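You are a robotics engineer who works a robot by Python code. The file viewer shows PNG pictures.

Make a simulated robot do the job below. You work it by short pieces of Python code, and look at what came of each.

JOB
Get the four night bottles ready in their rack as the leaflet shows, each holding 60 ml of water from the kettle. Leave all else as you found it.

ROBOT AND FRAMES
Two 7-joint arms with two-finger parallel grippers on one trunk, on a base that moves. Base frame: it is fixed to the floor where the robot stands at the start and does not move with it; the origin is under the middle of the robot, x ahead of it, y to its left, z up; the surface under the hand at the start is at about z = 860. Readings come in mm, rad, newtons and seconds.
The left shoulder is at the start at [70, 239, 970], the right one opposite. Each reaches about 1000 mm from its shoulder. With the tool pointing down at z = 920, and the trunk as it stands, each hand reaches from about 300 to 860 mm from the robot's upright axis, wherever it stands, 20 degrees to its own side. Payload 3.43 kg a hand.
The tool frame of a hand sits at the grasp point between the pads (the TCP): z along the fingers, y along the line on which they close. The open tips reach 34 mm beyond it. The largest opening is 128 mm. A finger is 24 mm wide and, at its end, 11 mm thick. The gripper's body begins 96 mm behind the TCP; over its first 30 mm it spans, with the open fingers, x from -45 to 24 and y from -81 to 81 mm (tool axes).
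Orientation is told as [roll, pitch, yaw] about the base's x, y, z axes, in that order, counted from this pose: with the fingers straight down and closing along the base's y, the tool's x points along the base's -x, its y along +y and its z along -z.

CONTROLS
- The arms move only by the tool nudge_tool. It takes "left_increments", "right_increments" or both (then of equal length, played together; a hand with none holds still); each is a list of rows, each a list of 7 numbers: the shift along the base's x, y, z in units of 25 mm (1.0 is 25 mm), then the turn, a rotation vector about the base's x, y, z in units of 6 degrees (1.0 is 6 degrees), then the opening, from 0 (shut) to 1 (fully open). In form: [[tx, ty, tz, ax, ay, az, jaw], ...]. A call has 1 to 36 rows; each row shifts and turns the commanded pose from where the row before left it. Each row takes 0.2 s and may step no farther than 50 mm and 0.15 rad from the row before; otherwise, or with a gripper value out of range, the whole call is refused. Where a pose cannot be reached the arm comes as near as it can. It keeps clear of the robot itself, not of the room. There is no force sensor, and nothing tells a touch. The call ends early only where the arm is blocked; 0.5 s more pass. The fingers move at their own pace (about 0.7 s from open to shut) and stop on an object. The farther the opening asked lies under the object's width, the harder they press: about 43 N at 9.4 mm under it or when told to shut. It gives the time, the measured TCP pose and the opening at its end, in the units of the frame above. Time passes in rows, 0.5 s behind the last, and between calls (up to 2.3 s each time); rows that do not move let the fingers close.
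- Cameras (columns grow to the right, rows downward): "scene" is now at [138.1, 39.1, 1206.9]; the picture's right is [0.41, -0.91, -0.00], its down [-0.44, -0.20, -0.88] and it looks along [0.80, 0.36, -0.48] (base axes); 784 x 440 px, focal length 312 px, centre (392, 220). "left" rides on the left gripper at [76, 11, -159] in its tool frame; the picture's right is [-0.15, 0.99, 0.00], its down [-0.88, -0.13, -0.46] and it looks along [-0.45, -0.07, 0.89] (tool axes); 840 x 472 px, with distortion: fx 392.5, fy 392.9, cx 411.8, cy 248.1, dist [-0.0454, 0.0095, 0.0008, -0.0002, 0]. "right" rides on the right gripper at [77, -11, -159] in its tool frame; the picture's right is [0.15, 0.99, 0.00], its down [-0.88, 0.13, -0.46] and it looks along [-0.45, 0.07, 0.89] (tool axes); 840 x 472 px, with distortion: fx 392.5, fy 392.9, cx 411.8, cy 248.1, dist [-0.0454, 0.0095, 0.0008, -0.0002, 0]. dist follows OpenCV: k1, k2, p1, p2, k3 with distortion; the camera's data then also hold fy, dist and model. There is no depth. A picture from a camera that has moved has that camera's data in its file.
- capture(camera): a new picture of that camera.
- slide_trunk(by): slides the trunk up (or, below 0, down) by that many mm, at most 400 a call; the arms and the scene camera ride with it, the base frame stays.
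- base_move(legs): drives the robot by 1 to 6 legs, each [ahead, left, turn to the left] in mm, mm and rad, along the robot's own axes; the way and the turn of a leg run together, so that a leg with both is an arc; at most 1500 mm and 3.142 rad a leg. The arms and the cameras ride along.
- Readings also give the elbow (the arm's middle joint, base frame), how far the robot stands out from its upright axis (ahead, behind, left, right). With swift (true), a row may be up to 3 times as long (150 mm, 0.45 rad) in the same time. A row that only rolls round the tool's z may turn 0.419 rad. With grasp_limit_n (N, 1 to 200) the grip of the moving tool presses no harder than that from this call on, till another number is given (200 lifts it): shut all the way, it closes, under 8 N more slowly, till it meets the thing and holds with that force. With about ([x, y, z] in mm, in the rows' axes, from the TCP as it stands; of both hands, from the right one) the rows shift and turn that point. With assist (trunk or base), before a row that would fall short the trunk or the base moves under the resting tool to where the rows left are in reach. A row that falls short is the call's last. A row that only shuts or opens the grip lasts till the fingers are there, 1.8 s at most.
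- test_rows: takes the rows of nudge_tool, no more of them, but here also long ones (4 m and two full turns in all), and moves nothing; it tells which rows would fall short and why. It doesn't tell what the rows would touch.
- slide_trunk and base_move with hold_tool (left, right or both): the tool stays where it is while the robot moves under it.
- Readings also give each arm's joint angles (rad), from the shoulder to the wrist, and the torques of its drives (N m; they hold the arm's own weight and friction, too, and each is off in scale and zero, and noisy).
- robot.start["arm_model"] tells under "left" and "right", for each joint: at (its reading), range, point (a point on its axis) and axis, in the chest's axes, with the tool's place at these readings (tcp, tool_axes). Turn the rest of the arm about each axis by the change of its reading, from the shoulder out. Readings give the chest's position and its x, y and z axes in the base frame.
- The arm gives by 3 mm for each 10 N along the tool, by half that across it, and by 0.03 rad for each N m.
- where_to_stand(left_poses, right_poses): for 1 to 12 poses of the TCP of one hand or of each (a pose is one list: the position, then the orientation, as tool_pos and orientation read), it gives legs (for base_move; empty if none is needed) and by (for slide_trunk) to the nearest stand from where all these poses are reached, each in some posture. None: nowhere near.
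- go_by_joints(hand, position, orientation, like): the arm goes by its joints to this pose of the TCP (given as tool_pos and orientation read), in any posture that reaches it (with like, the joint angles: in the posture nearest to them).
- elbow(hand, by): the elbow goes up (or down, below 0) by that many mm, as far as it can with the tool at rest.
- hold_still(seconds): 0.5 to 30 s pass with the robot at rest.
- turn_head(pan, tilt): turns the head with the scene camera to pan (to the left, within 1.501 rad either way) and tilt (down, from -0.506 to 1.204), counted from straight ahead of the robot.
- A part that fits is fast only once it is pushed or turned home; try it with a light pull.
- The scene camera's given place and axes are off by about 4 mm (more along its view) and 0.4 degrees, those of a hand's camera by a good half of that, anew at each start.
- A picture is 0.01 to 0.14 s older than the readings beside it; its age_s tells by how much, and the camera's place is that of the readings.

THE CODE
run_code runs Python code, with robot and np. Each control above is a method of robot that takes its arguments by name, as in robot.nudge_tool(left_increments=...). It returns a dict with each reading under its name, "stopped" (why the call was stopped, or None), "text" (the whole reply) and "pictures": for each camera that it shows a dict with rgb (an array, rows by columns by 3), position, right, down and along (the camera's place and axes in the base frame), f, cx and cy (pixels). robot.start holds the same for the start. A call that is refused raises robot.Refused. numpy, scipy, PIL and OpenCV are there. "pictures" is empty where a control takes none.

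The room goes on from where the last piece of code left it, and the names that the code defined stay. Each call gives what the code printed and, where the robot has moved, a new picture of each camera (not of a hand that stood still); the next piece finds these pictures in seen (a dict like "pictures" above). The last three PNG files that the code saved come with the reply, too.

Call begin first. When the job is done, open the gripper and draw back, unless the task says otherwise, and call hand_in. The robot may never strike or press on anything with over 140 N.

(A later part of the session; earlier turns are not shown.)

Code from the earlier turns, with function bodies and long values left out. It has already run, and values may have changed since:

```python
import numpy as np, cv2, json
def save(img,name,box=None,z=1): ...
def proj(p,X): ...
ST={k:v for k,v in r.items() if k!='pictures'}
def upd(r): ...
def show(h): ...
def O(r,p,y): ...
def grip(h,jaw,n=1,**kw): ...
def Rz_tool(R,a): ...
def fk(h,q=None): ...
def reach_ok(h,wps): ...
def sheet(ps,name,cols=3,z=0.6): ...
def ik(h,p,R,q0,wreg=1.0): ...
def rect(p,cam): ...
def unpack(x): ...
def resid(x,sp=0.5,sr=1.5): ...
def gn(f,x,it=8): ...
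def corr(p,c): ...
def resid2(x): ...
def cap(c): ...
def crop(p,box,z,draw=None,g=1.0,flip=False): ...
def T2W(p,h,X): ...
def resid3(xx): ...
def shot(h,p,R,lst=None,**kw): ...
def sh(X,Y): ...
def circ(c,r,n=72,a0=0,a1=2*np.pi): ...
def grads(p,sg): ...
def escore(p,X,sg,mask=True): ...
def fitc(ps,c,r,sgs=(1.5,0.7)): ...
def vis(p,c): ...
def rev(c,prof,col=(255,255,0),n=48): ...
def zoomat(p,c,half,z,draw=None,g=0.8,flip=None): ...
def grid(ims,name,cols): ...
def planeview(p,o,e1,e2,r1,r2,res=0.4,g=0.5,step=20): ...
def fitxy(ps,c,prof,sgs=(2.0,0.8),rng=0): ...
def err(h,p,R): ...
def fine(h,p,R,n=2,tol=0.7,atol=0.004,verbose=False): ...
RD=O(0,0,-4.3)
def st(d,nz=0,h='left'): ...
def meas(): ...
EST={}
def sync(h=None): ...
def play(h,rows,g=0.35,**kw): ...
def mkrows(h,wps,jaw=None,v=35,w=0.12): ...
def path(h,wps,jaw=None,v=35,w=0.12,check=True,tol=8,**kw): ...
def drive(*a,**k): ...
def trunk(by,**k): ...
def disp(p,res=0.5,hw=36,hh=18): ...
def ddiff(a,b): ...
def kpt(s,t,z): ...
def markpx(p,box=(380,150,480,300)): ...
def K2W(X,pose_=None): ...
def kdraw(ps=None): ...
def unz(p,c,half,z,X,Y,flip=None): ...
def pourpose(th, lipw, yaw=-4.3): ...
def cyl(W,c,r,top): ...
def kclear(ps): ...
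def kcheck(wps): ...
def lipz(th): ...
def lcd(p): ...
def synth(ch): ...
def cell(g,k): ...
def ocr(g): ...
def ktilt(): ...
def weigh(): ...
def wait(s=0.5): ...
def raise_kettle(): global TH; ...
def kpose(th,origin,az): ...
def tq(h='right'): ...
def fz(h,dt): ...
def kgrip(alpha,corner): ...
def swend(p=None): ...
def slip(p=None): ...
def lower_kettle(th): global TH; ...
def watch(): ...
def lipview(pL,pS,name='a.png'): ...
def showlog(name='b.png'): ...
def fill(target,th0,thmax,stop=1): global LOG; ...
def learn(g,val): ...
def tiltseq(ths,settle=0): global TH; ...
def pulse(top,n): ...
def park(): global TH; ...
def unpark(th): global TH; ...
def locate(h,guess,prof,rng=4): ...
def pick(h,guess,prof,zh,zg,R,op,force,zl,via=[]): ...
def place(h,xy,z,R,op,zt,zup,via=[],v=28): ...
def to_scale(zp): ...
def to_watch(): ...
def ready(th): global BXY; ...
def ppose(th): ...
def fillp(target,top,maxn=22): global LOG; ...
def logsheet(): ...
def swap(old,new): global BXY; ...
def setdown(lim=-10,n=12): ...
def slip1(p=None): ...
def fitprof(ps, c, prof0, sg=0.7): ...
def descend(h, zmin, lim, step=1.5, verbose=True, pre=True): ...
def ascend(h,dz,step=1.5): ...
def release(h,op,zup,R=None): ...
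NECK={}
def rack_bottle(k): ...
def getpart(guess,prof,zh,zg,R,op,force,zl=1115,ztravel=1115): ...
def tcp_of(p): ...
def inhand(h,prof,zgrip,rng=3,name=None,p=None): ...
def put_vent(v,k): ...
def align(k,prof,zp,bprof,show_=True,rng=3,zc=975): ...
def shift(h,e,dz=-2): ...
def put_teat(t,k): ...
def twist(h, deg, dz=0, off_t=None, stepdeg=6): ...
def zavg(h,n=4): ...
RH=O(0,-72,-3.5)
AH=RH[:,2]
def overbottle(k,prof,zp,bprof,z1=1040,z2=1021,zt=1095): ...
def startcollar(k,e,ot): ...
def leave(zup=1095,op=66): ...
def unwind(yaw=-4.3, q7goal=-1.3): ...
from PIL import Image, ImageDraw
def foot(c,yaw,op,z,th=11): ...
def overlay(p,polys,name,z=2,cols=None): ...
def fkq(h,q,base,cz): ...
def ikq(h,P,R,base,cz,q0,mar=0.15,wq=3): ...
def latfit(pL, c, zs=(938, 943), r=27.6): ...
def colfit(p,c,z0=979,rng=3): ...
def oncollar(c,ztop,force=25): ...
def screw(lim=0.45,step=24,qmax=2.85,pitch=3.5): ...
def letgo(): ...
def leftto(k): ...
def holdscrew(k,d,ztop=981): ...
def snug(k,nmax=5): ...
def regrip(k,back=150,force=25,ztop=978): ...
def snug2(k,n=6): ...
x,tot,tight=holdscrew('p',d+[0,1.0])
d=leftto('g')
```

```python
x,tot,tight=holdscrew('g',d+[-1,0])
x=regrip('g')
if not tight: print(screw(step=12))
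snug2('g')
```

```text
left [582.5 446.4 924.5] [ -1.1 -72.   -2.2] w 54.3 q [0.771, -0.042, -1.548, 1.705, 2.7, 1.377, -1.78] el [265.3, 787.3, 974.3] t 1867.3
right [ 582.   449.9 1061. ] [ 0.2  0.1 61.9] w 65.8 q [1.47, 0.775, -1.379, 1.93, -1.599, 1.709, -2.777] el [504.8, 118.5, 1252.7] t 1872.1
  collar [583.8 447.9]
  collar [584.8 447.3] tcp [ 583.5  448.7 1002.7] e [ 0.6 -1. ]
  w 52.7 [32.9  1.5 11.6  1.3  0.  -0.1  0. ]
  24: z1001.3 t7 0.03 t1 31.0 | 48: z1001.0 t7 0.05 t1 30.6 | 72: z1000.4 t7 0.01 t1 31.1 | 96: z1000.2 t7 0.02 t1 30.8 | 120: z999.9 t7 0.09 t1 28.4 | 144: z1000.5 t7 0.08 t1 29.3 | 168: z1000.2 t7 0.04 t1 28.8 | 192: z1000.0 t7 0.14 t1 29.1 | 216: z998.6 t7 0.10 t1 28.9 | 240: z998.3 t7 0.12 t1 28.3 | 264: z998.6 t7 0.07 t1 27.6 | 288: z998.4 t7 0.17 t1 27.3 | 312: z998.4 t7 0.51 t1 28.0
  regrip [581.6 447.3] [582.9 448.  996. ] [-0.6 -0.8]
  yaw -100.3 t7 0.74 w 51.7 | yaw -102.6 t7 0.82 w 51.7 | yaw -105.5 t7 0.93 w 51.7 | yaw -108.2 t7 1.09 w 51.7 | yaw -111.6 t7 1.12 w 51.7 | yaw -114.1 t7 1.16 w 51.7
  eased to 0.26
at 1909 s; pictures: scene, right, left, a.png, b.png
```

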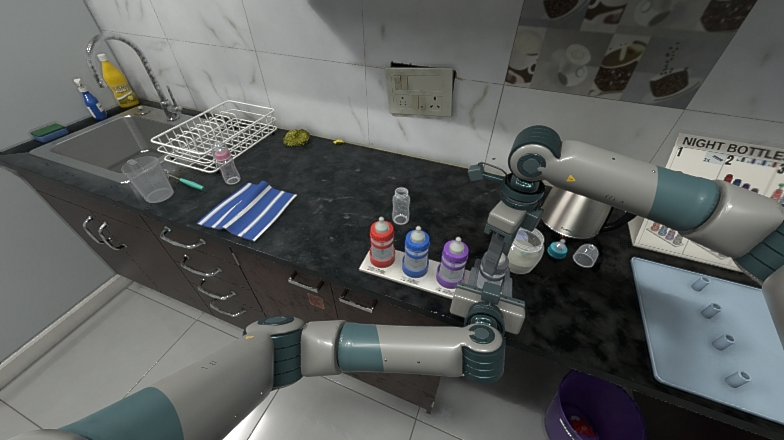

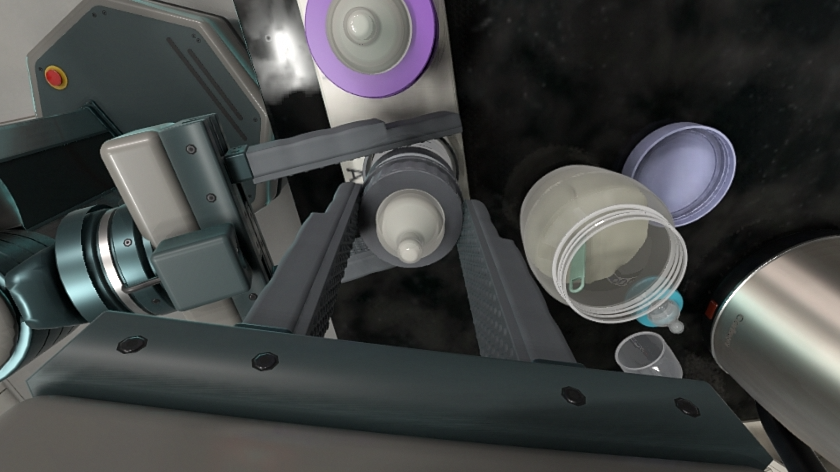

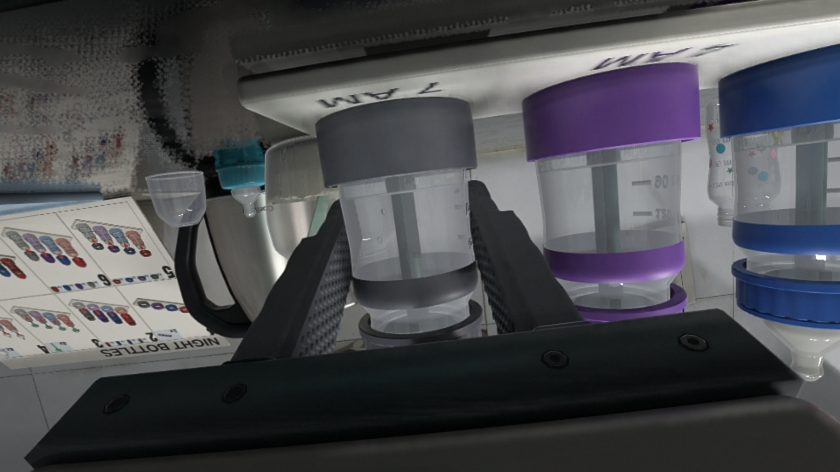

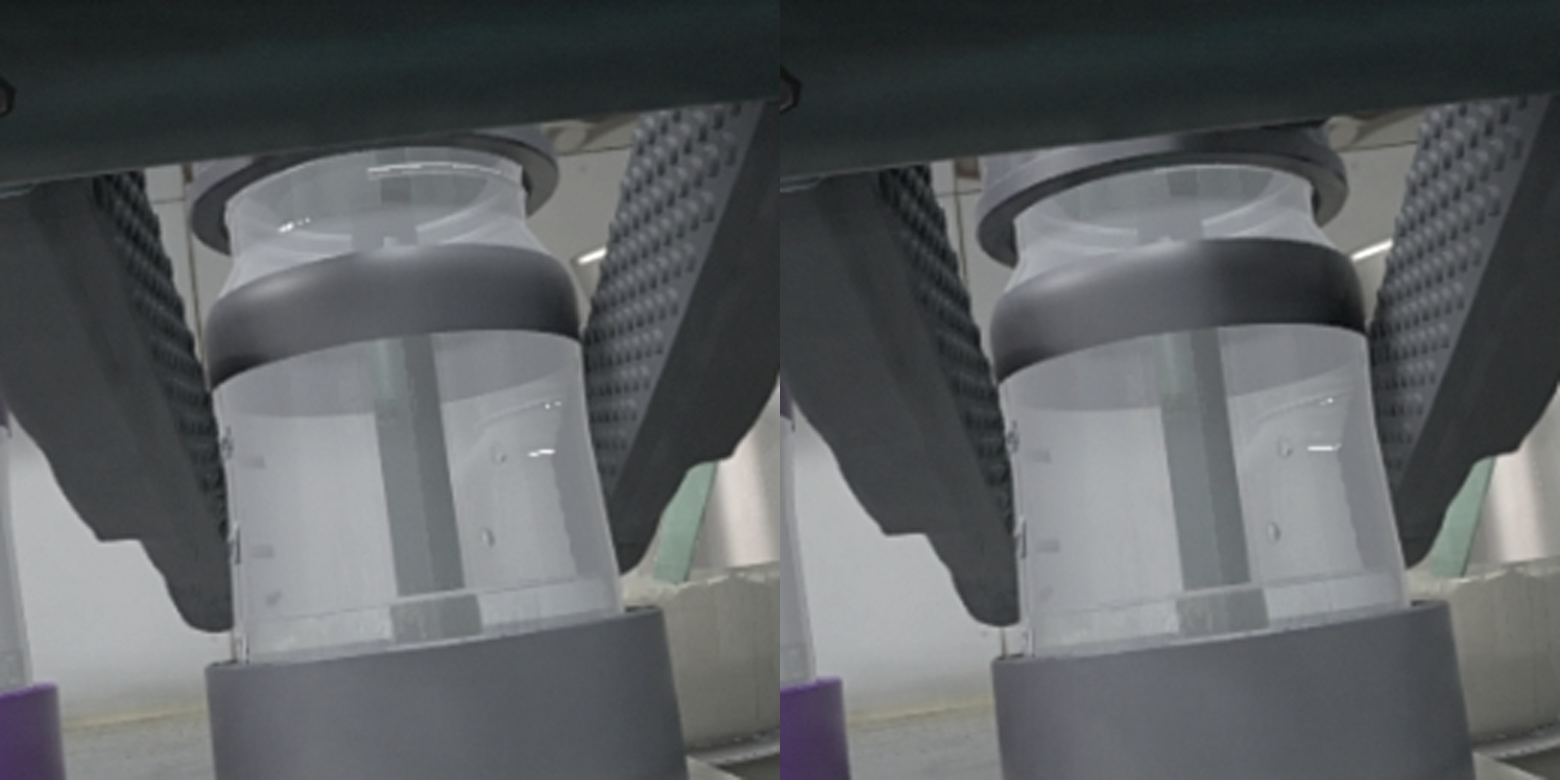

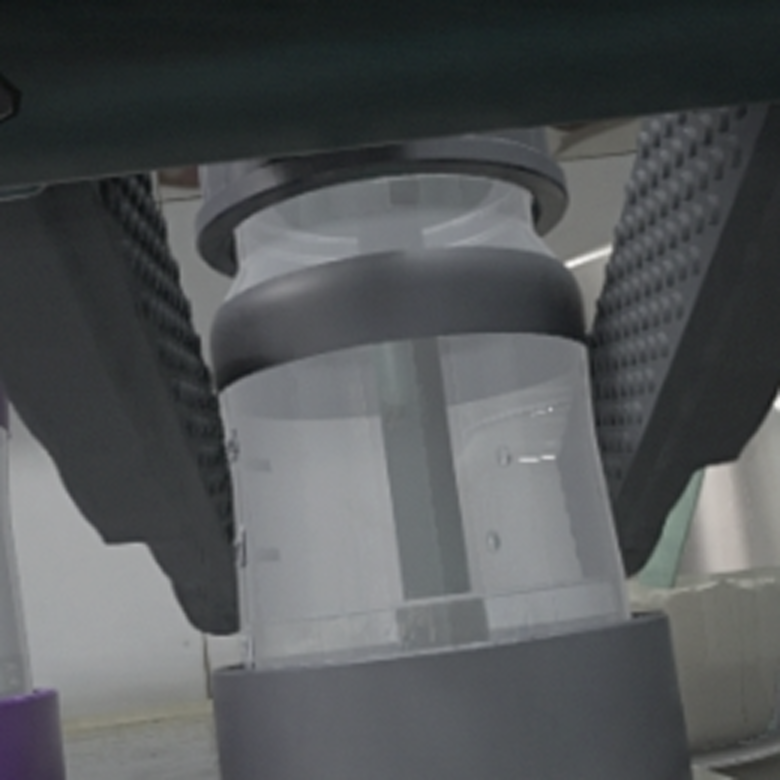

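```python
def strip(p,c,a0,z0=966,z1=976,r=26.5,span=55):
    an=np.radians(a0+np.arange(-span,span,0.25)); im=p['rgb'].astype(np.float32); rows=[]
    for z in np.linspace(z1,z0,40):
        X=np.c_[c[0]+r*np.cos(an),c[1]+r*np.sin(an),np.full(len(an),z)]; uv=proj(p,X).astype(np.float32)
        rows.append(cv2.remap(im,uv[None,:,0],uv[None,:,1],cv2.INTER_CUBIC)[0])
    return np.array(rows)
S=[]; 
def shot():
    p=cap('right'); x=colfit(p,NECK['g'],978); v=np.array(p['position'])[:2]-x; a=np.degrees(np.arctan2(v[1],v[0]))
    s=strip(p,x,a,962,980).mean(2); s=s-cv2.GaussianBlur(s,(0,0),25); S.append(np.clip(128+s*9,0,255).astype(np.uint8))
shot()
for i in range(7):
    twist('right',-3,0,None); T=tq(); print('yaw %.1f t7 %.2f w %.1f'%(np.degrees(ST['right_orientation'][2]),T[6],ST['right_grip_width'])); shot()
    if abs(T[6])>1.4: break
save(zoomat(cap('left'),[*NECK['g'],935],130,3),'b.png')
twist('right',min(5,3.4*max(0,T[6]-0.1))+0.1,0,None); print('  eased to',tq()[6])
im=np.vstack([np.vstack([s,np.zeros((2,s.shape[1]),np.uint8)]) for s in S]); Image.fromarray(cv2.resize(im,None,fx=3,fy=2.5)).save('a.png')
```

```text
yaw -113.8 t7 0.97 w 51.7
yaw -116.0 t7 1.47 w 51.7
  eased to 0.32
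at 1911 s; pictures: scene, b.png, a.png
```

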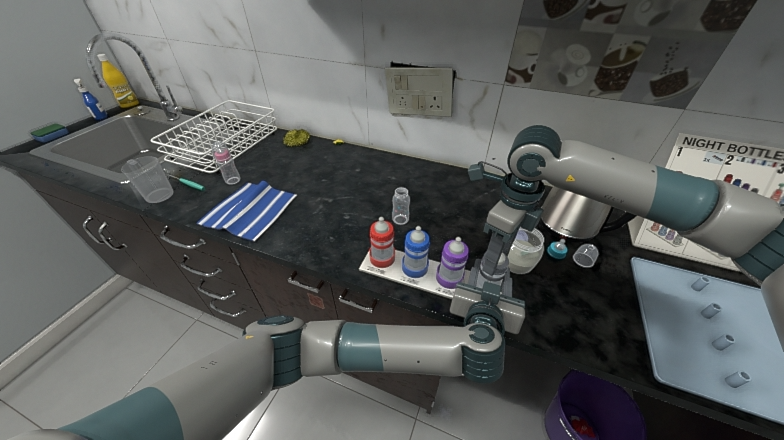

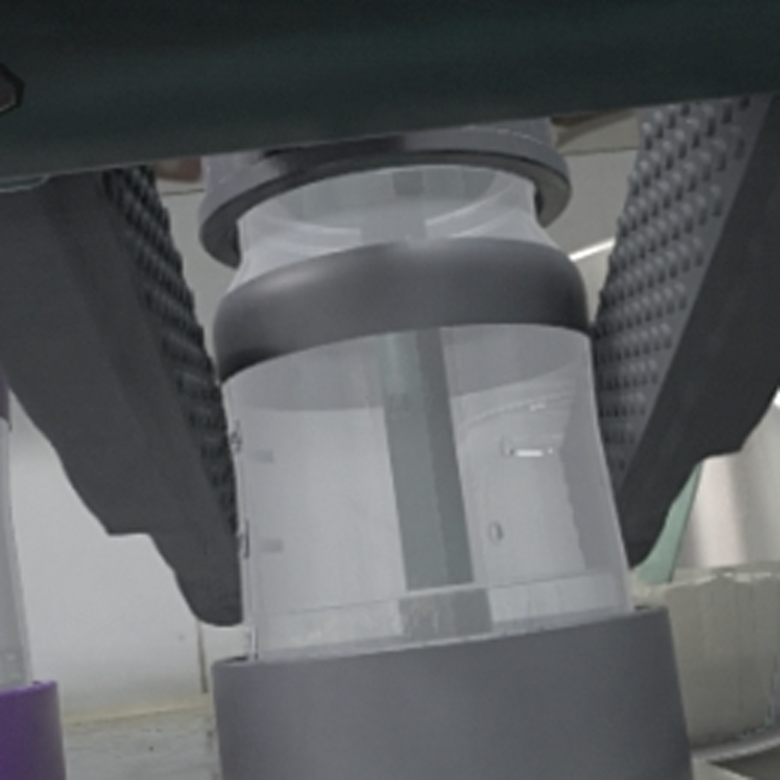

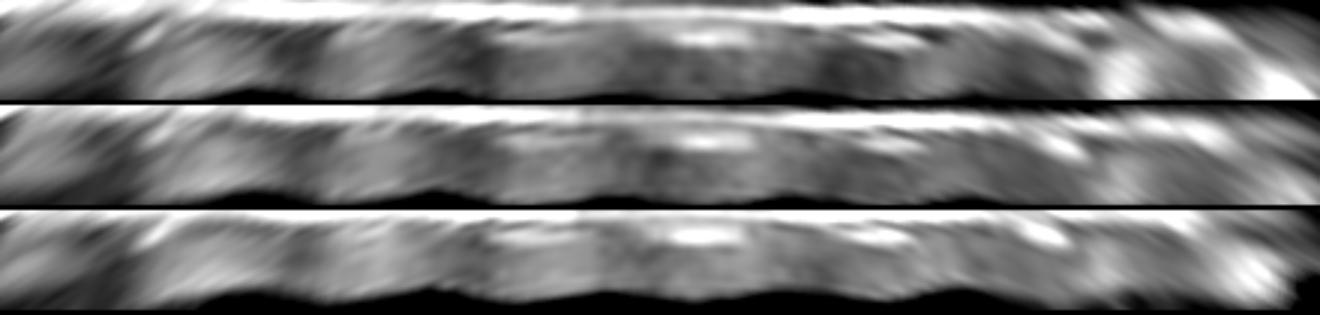

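```python
ascend('right',4,2); shift('right',[0,0],-4)
letgo(); unwind(0,-1.5)
def final(k):
    d=leftto(k)
    PH=np.array([*(NECK[k]+d),924.5])
    path('left',[(PH-50*AH,RH,8),(PH,RH,10)]); wait()
    grip('left',0,1,grasp_limit_n=45); wait()
    path('right',[([*NECK[k],1070],RD,20),([*NECK[k],1060],RD,15)]); wait()
    p=cap('right'); x=colfit(p,NECK[k],978); x=oncollar(x,978,force=45); log=[]
    for i in range(10):
        twist('right',-2.5,0,None); T=tq(); log.append('yaw %.1f t7 %.2f w %.1f'%(np.degrees(ST['right_orientation'][2]),T[6],ST['right_grip_width']))
        if abs(T[6])>1.36: break
    print('  '+' | '.join(log))
    twist('right',min(5,3.6*max(0,T[6]-0.1))+0.1,0,None); print('  eased to',tq()[6])
    letgo(); return T[6]
print(final('p'))
```

```text
up: cmd z, read z, N: 1001.2/1000.0/3.2 1003.2/1000.9/6.0
  lateral [0.1 1.1] r 28.2
left [524.1 536.2 948.1] [ -0.3 -71.8  -3.2] w 66.1 q [0.764, 0.187, -1.559, 2.044, 2.702, 1.48, -1.826] el [237.9, 879.2, 972.4] t 1924.4
  collar [589.  532.3] tcp [589.1 533.2 999.7] e [-0.1 -0.2]
  w 52.0 [34.6 -0.3 10.8  1.5 -0.  -0.3  0. ]
  yaw -5.6 t7 0.63 w 52.0 | yaw -7.0 t7 1.09 w 52.1 | yaw -9.2 t7 1.23 w 52.0 | yaw -12.3 t7 1.08 w 52.0 | yaw -15.7 t7 0.65 w 52.0 | yaw -17.8 t7 0.48 w 52.0 | yaw -20.2 t7 0.96 w 52.0 | yaw -22.6 t7 0.96 w 52.0 | yaw -24.4 t7 1.24 w 52.0 | yaw -26.7 t7 1.40 w 52.0
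  eased to 0.19
1.4
at 1948 s; pictures: scene, right, left, a.png
```

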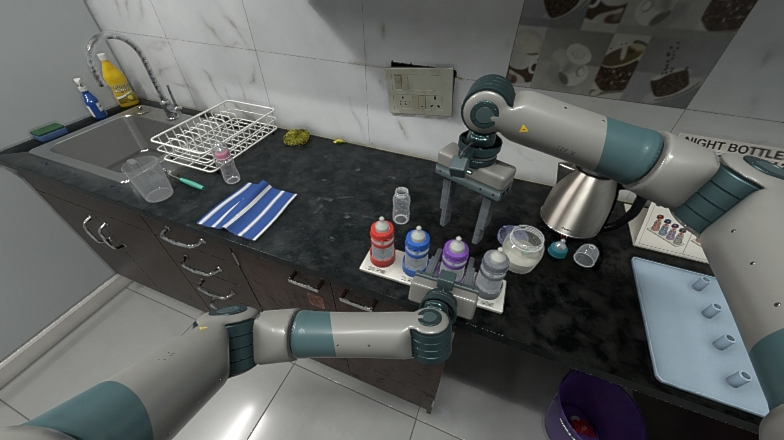

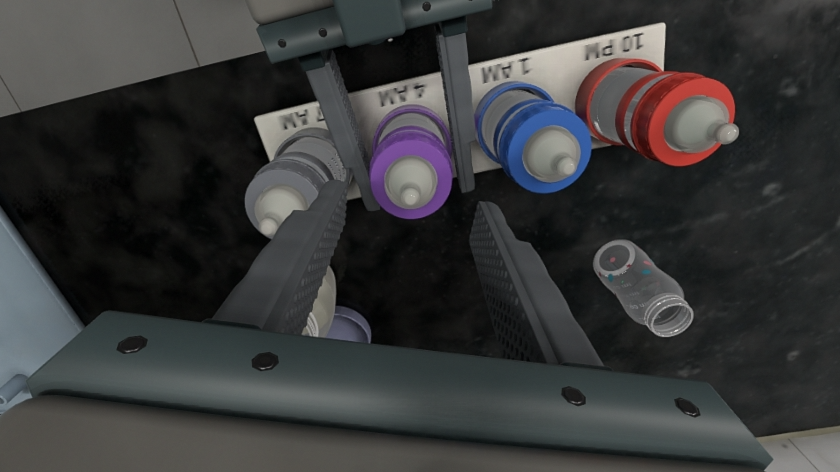

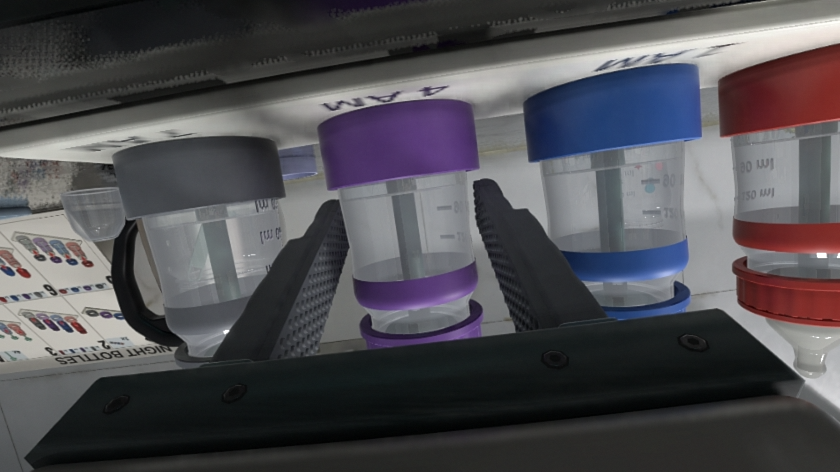

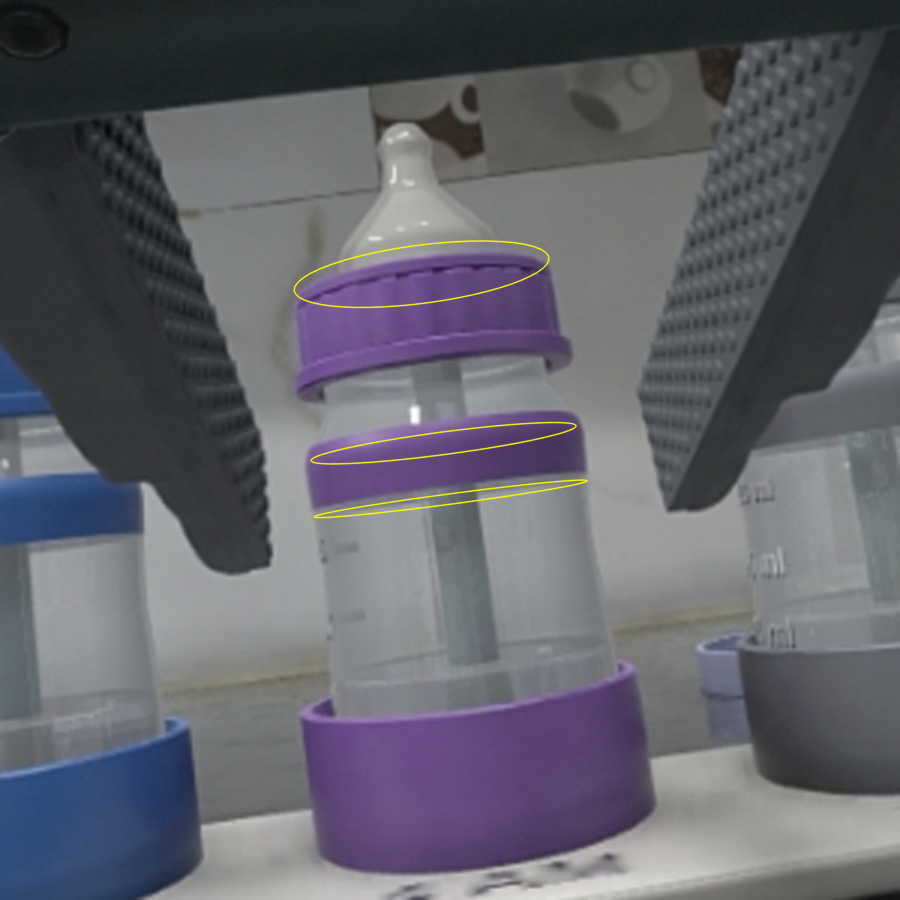

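```python
print(final('b'))
print(final('r'))
show('left')
```

```text
lateral [0.1 0.4] r 28.0
left [528.2 628.1 944.6] [ -0.9 -72.2  -2.8] w 65.9 q [0.799, 0.403, -1.536, 2.128, 2.742, 1.353, -1.777] el [208.3, 967.7, 994.7] t 1952.7
  collar [594.5 623.5] tcp [594.  623.9 998.9] e [0.6 0.4]
  w 52.1 [38.1 -0.4 10.6  1.8 -0.  -0.  -0. ]
  yaw -5.9 t7 0.68 w 52.1 | yaw -6.9 t7 1.25 w 52.1 | yaw -9.6 t7 1.05 w 52.9 | yaw -12.3 t7 1.03 w 52.9 | yaw -15.1 t7 0.85 w 52.5 | yaw -18.0 t7 0.68 w 52.0 | yaw -19.9 t7 0.90 w 52.1 | yaw -22.4 t7 0.99 w 51.7 | yaw -24.2 t7 1.38 w 51.8
  eased to 0.15
1.38
  lateral [-0.  -0.1] r 28.0
left [533.9 714.6 943.7] [ -0.2 -72.   -3.3] w 66.1 q [0.826, 0.606, -1.504, 2.154, 2.78, 1.185, -1.731] el [165.9, 1033.2, 1031.3] t 1981.6
  collar [599.9 709.3] tcp [599.8 710.5 998.5] e [ 0.2 -0.4]
  w 52.2 [39.4 -2.1 10.1  1.7  0.1 -0.1 -0. ]
  yaw -5.8 t7 0.66 w 52.2 | yaw -7.8 t7 0.74 w 52.4 | yaw -9.9 t7 1.01 w 51.6 | yaw -12.2 t7 1.18 w 51.6 | yaw -14.4 t7 1.46 w 51.5
  eased to 0.18
1.46
left [596.8 710.2 924.6] [ -0.1 -72.4  -3.6] w 66.2 q [0.862, 0.524, -1.487, 1.941, 2.801, 1.058, -1.703] el [194.0, 1011.7, 1033.1] t 2003.6
at 2004 s; pictures: scene, right, left, a.png
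```

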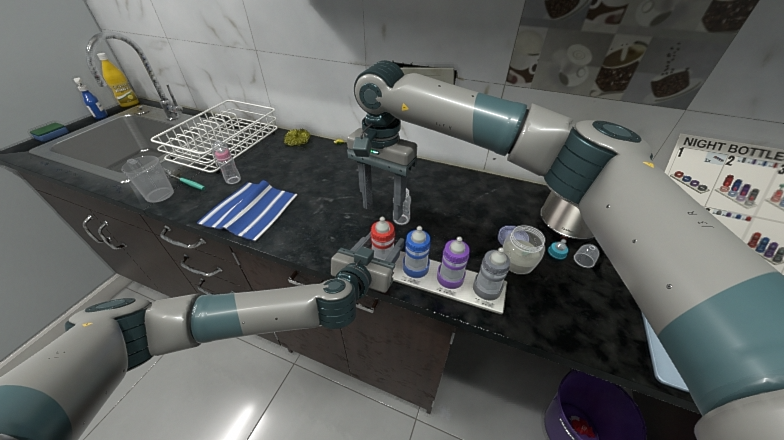

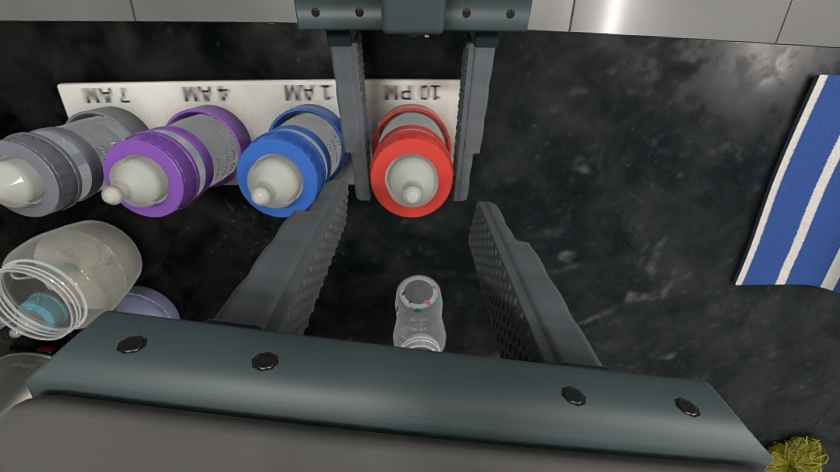

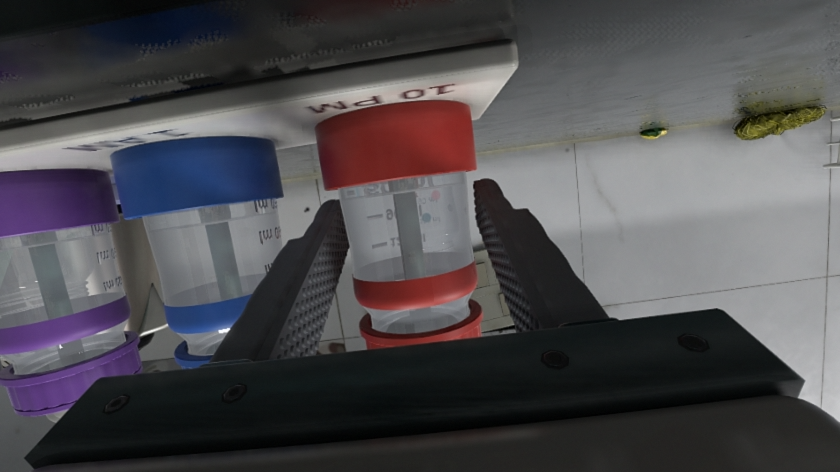

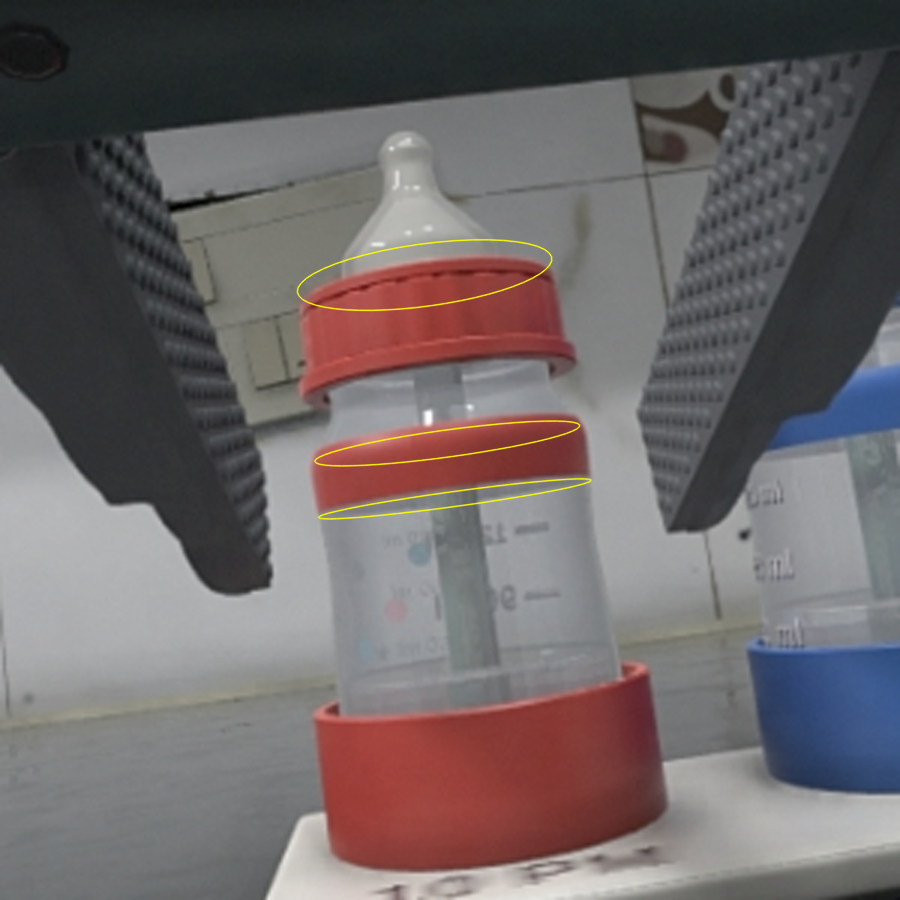

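```python
P0=EST['left'][0]
path('left',[(P0-20*AH,RH,8),(P0-120*AH,RH,15)]); wait()
pchk=cap('left')
path('right',[([598,710,1130],RD,20),([431,600,1173],O(0,0,7),30)])
path('left',[([440,780,1000],O(0,-70,-15),25),([400,900,1050],O(0,-62,-45),25),([260,1000,1100],O(0,-58,-48),25)],jaw=1)
show('left'); show('right')
drive(-26,420,0.093); drive(108,395,0.093); trunk(-80); sync()
show('left'); show('right')
```

```text
left [ 258.8  998.4 1099. ] [  0.3 -58.2 -48. ] w 128.1 q [2.032, 1.819, -2.103, 2.145, 2.283, -0.909, -1.091] el [-214.4, 1133.3, 1234.7] t 2015.8
right [ 429.4  602.1 1173.2] [0.1 0.1 7.2] w 65.5 q [1.717, 0.386, -1.374, 2.047, -1.332, 1.726, -1.272] el [532.9, 282.3, 1349.5] t 2015.8
base [-24.7, 422.4, 0.096] 
base [100.8, 391.4, 0.094] 
left [ 485.1  829.6 1018.7] [  0.1 -58.2 -59.5] w 128.1 q [2.053, 1.819, -2.119, 2.142, 2.278, -0.916, -1.086] el [48.5, 1052.9, 1150.7] t 2023.2
right [ 571.3  405.3 1093.1] [ 0.1  0.2 -4.4] w 65.5 q [1.716, 0.384, -1.372, 2.049, -1.333, 1.726, -1.271] el [611.1, 73.9, 1268.4] t 2023.2
at 2023 s; pictures: scene, right, left
```

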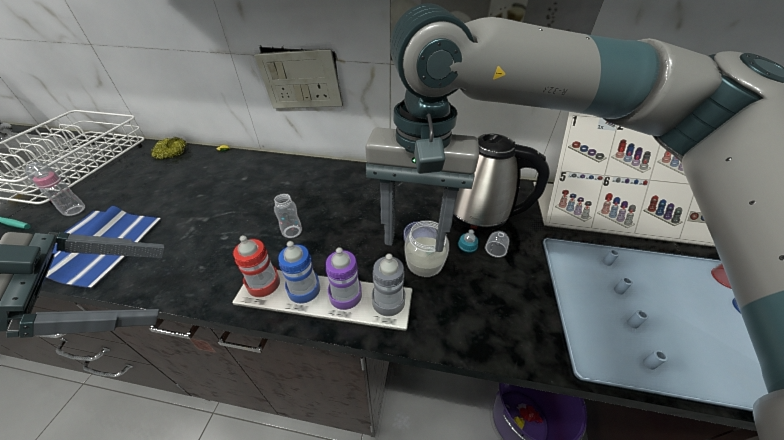

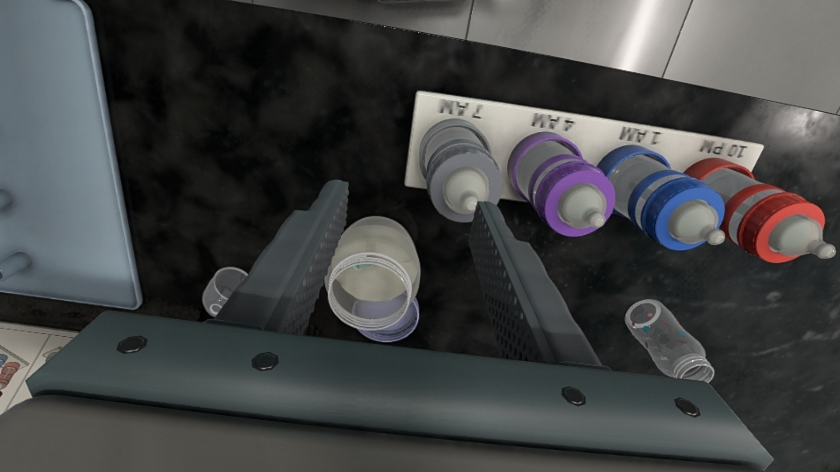

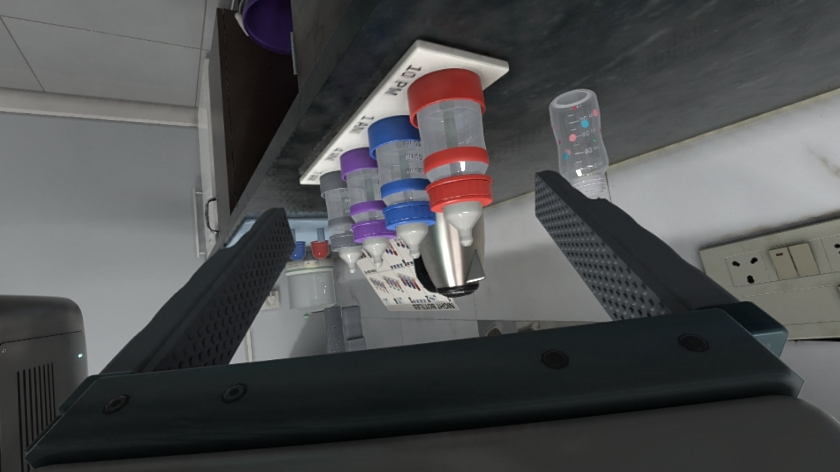

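```python
RK=O(0,0,-14)
CAPG={'g':np.array([490.,-263]),'p':np.array([567.,-270]),'b':np.array([643.,-277]),'r':np.array([720.,-283])}
path('right',[([560,100,1085],O(0,0,-20),35),([580,-230,1060],O(0,0,-30),35)],jaw=1); wait(); show('right')
v1=cap('right')
path('right',[([640,-290,1010],O(0,0,-30),25)]); wait(); show('right')
v2=cap('right')
path('right',[([520,-266,1000],O(0,0,-25),25)]); wait(); show('right')
v3=cap('right')
grid([zoomat(v,[*CAPG['p'],885],120,2.5) for v in(v1,v2,v3)],'a.png',3)
```

```text
right [ 578.  -230.8 1060.3] [ -0.2  -0.3 -30.1] w 127.7 q [1.471, 1.616, -1.222, 1.712, -1.534, 1.817, -2.419] el [249.9, -260.5, 1211.7] t 2029.2
right [ 639.5 -292.4 1009.4] [  0.2  -0.2 -30. ] w 127.7 q [1.398, 1.489, -1.255, 1.374, -1.611, 1.703, -2.639] el [304.8, -252.6, 1199.9] t 2031.2
right [ 521.7 -265.1  998.9] [  0.1  -0.1 -24.9] w 127.7 q [1.391, 1.784, -1.351, 1.775, -1.522, 1.604, -2.613] el [179.2, -266.3, 1220.5] t 2033.5
at 2034 s; pictures: scene, right, a.png
```

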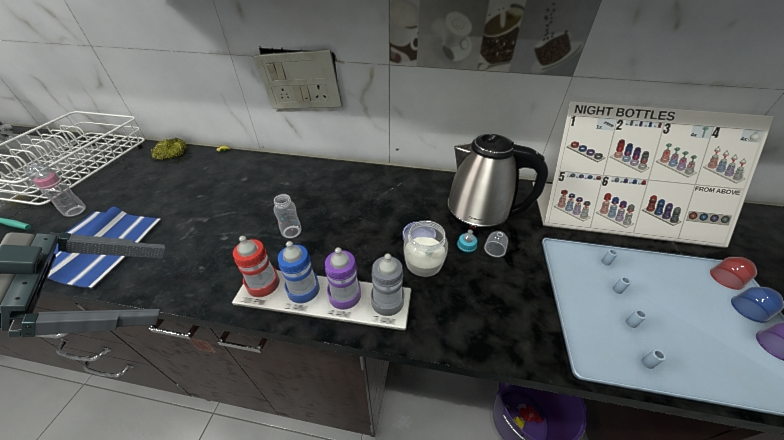

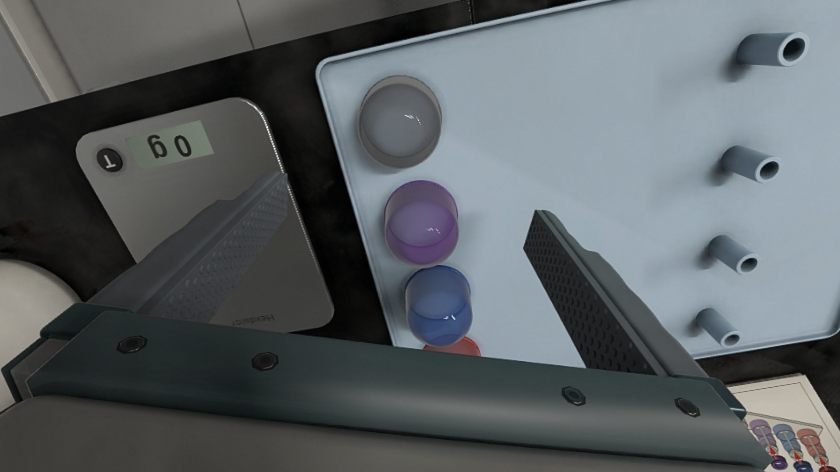

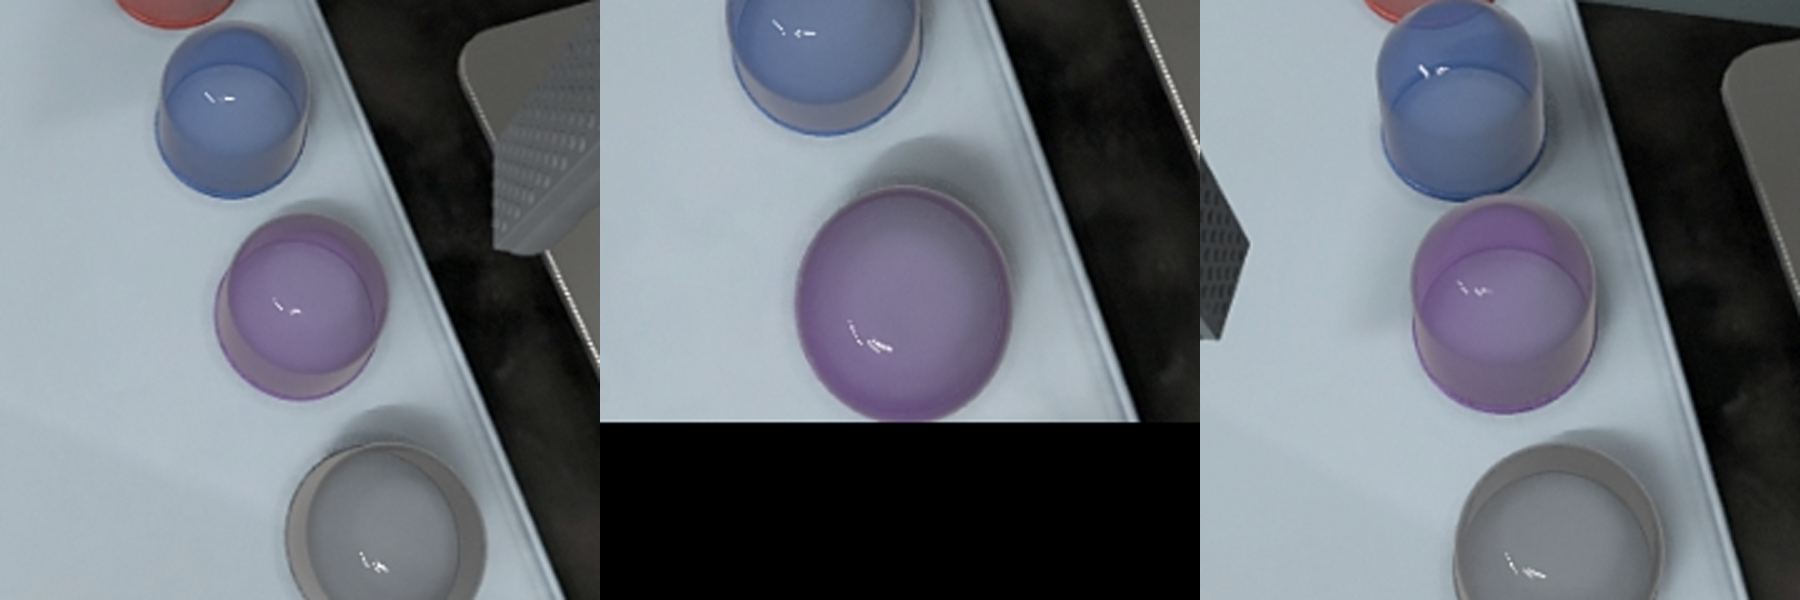

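```python
for k,vs in[('p',[v1,v3]),('b',[v1,v2,v3]),('g',[v1,v3]),('r',[v2])]:
    x=fitxy(vs,CAPG[k],[(863.5,29)],rng=5); 
    if len(vs)>1: f=fitprof(vs,x,[(863.5,29)]); print(k,x,f)
    else: print(k,x)
    CAPG[k]=x
def dome(c,z0,R,zc,h):
    return [(z0,R),(zc,R-0.5)]+[(zc+h*np.sin(a),(R-0.5)*np.cos(a)) for a in np.radians([20,40,60,80])]
grid([zoomat(v,[*CAPG['b'],885],70,4,rev(CAPG['b'],dome(0,863.5,29,893,27))) for v in(v1,v2,v3)],'a.png',3)
Image.fromarray(np.vstack([v1['rgb'],v2['rgb']])).resize((1260,1416)).save('b.png')
```

```text
p [ 565.3 -270.5] [ 564.3 -270.3  867.6   28.9]
b [ 641.7 -276.8] [ 641.2 -276.6  865.    28.7]
g [ 489.  -263.6] [ 488.9 -263.5  863.5   28.4]
r [ 718.7 -283.1]
at 2034 s; pictures: a.png, b.png
```

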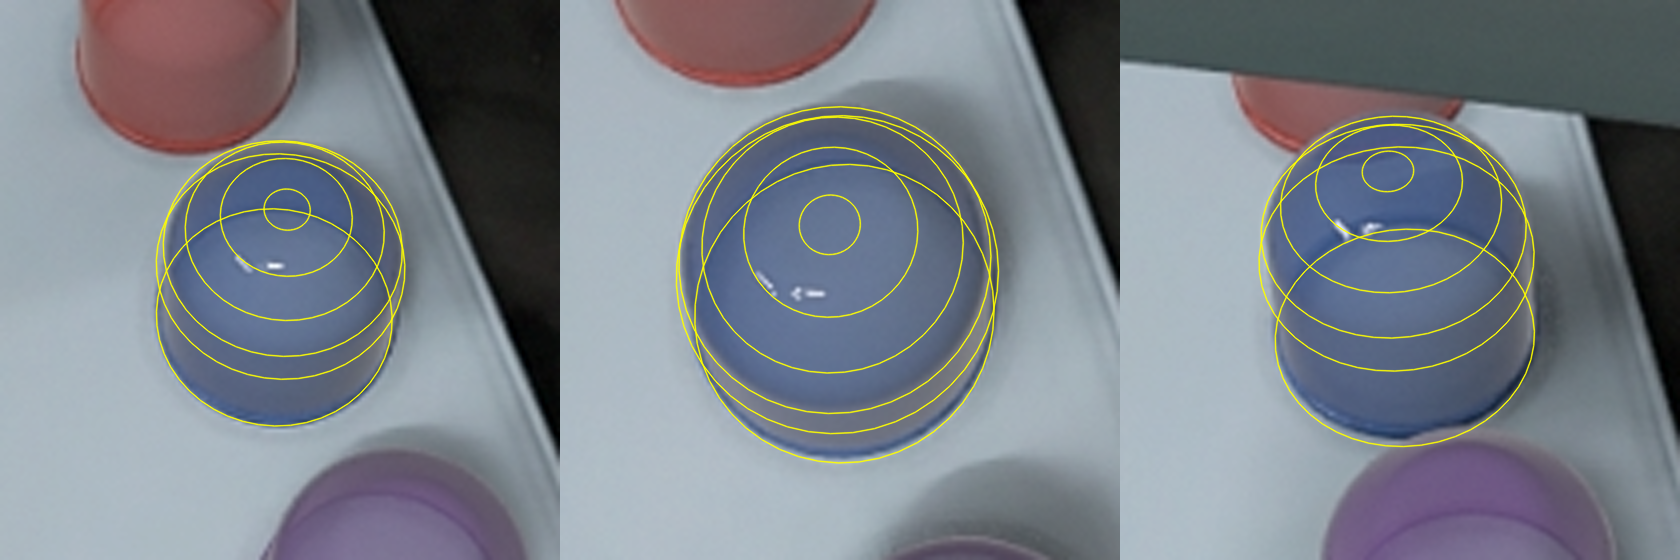

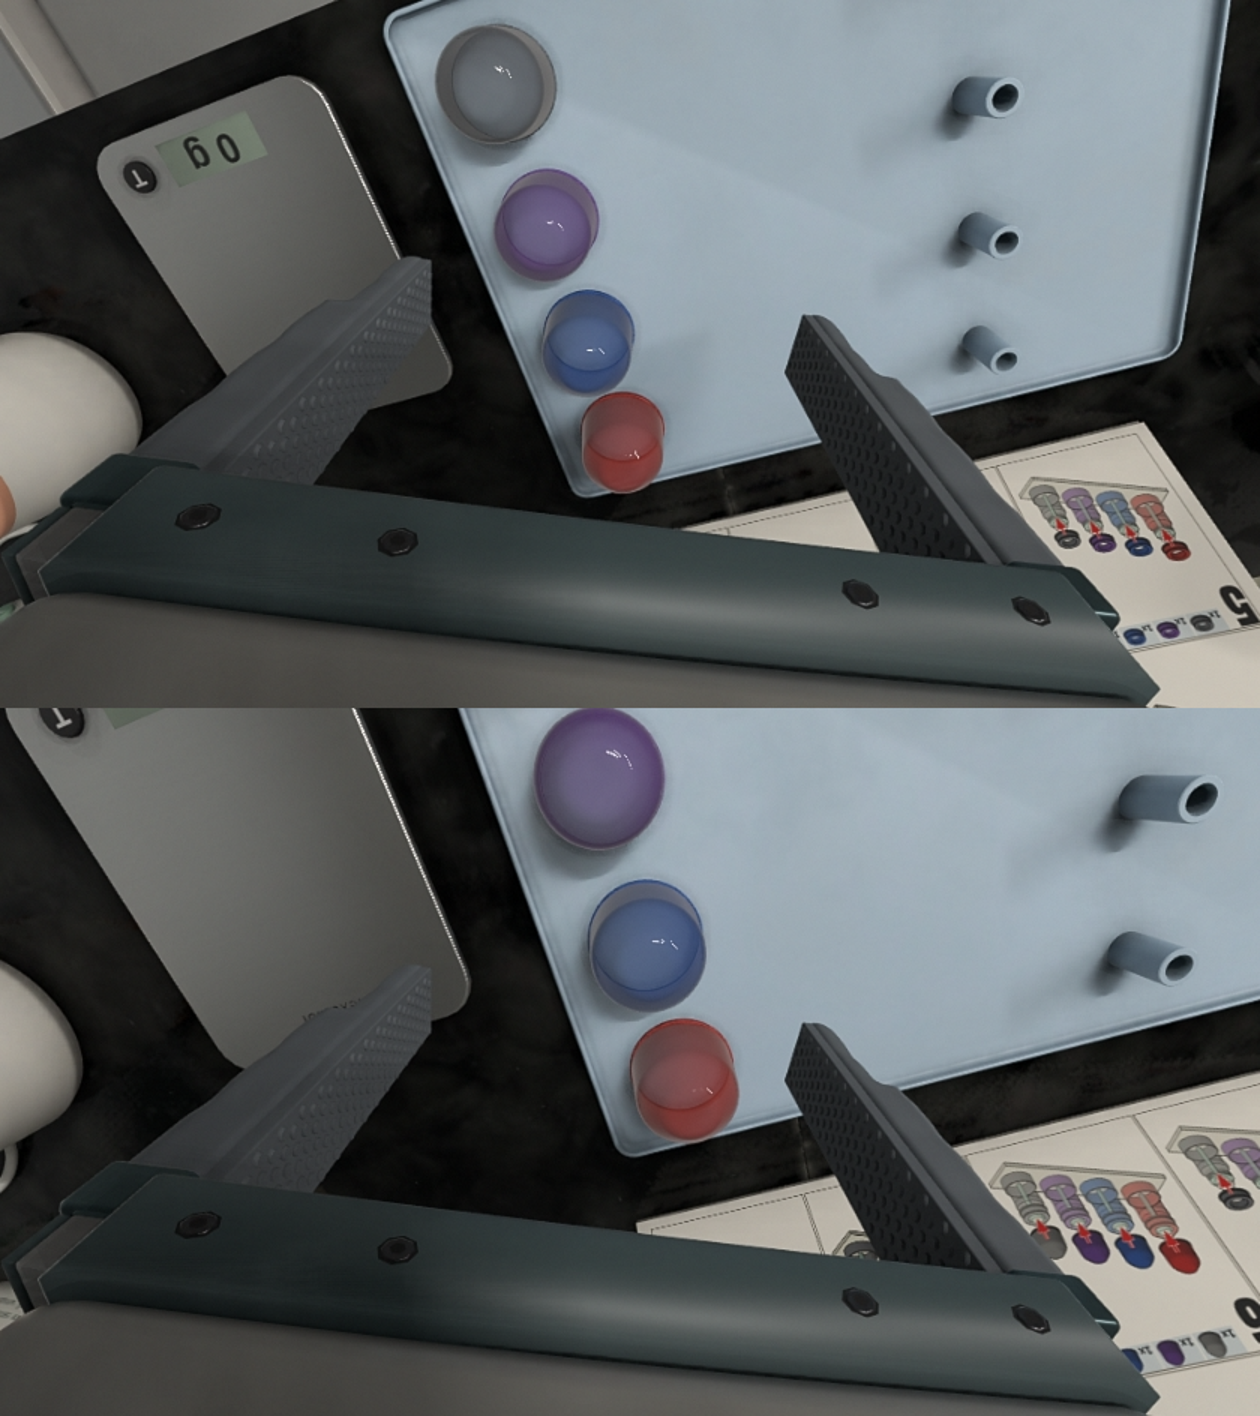

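```python
CAPP=[(864,28.7)]
def getcap(k,yaw=-28):
    R=O(0,0,yaw)
    x,zp,p=pick('right',CAPG[k],CAPP,985,910,R,70,25,1090,via=[([*EST['right'][0][:2],max(EST['right'][0][2],1000)],None,25),([*CAPG[k],1000],R,30)])
    return x,zp,p
x,zp,p=getcap('g')
path('right',[([585,100,1105],O(0,0,-20),30),([*(NECK['g']+[50,0]),1105],RD,30),([*(NECK['g']+[50,0]),1080],RD,15)]); wait()
pR=cap('right'); off=inhand('right',CAPP,zp,p=pR); b=colfit(pR,NECK['g'],978); print(b,zp)
t,_=tcp_of(pR)
grid([zoomat(p,[*x,880],100,4,rev(x,CAPP)),zoomat(pR,[*(NECK['g']+[30,0]),1010],100,4,rev(b,[(978,26.5)],(255,0,0))+rev(t[:2]+off,[(864+t[2]-zp,28.7)]))],'a.png',2)
```

```text
locate [ 487.8 -263.7] shift [-1.2 -0.1]
  gripped 57.3 [ 485.4 -264.4  909. ]
  in hand [ 2.4 -0.4]
[582.9 446.5] 909.5
at 2049 s; pictures: scene, right, a.png
```

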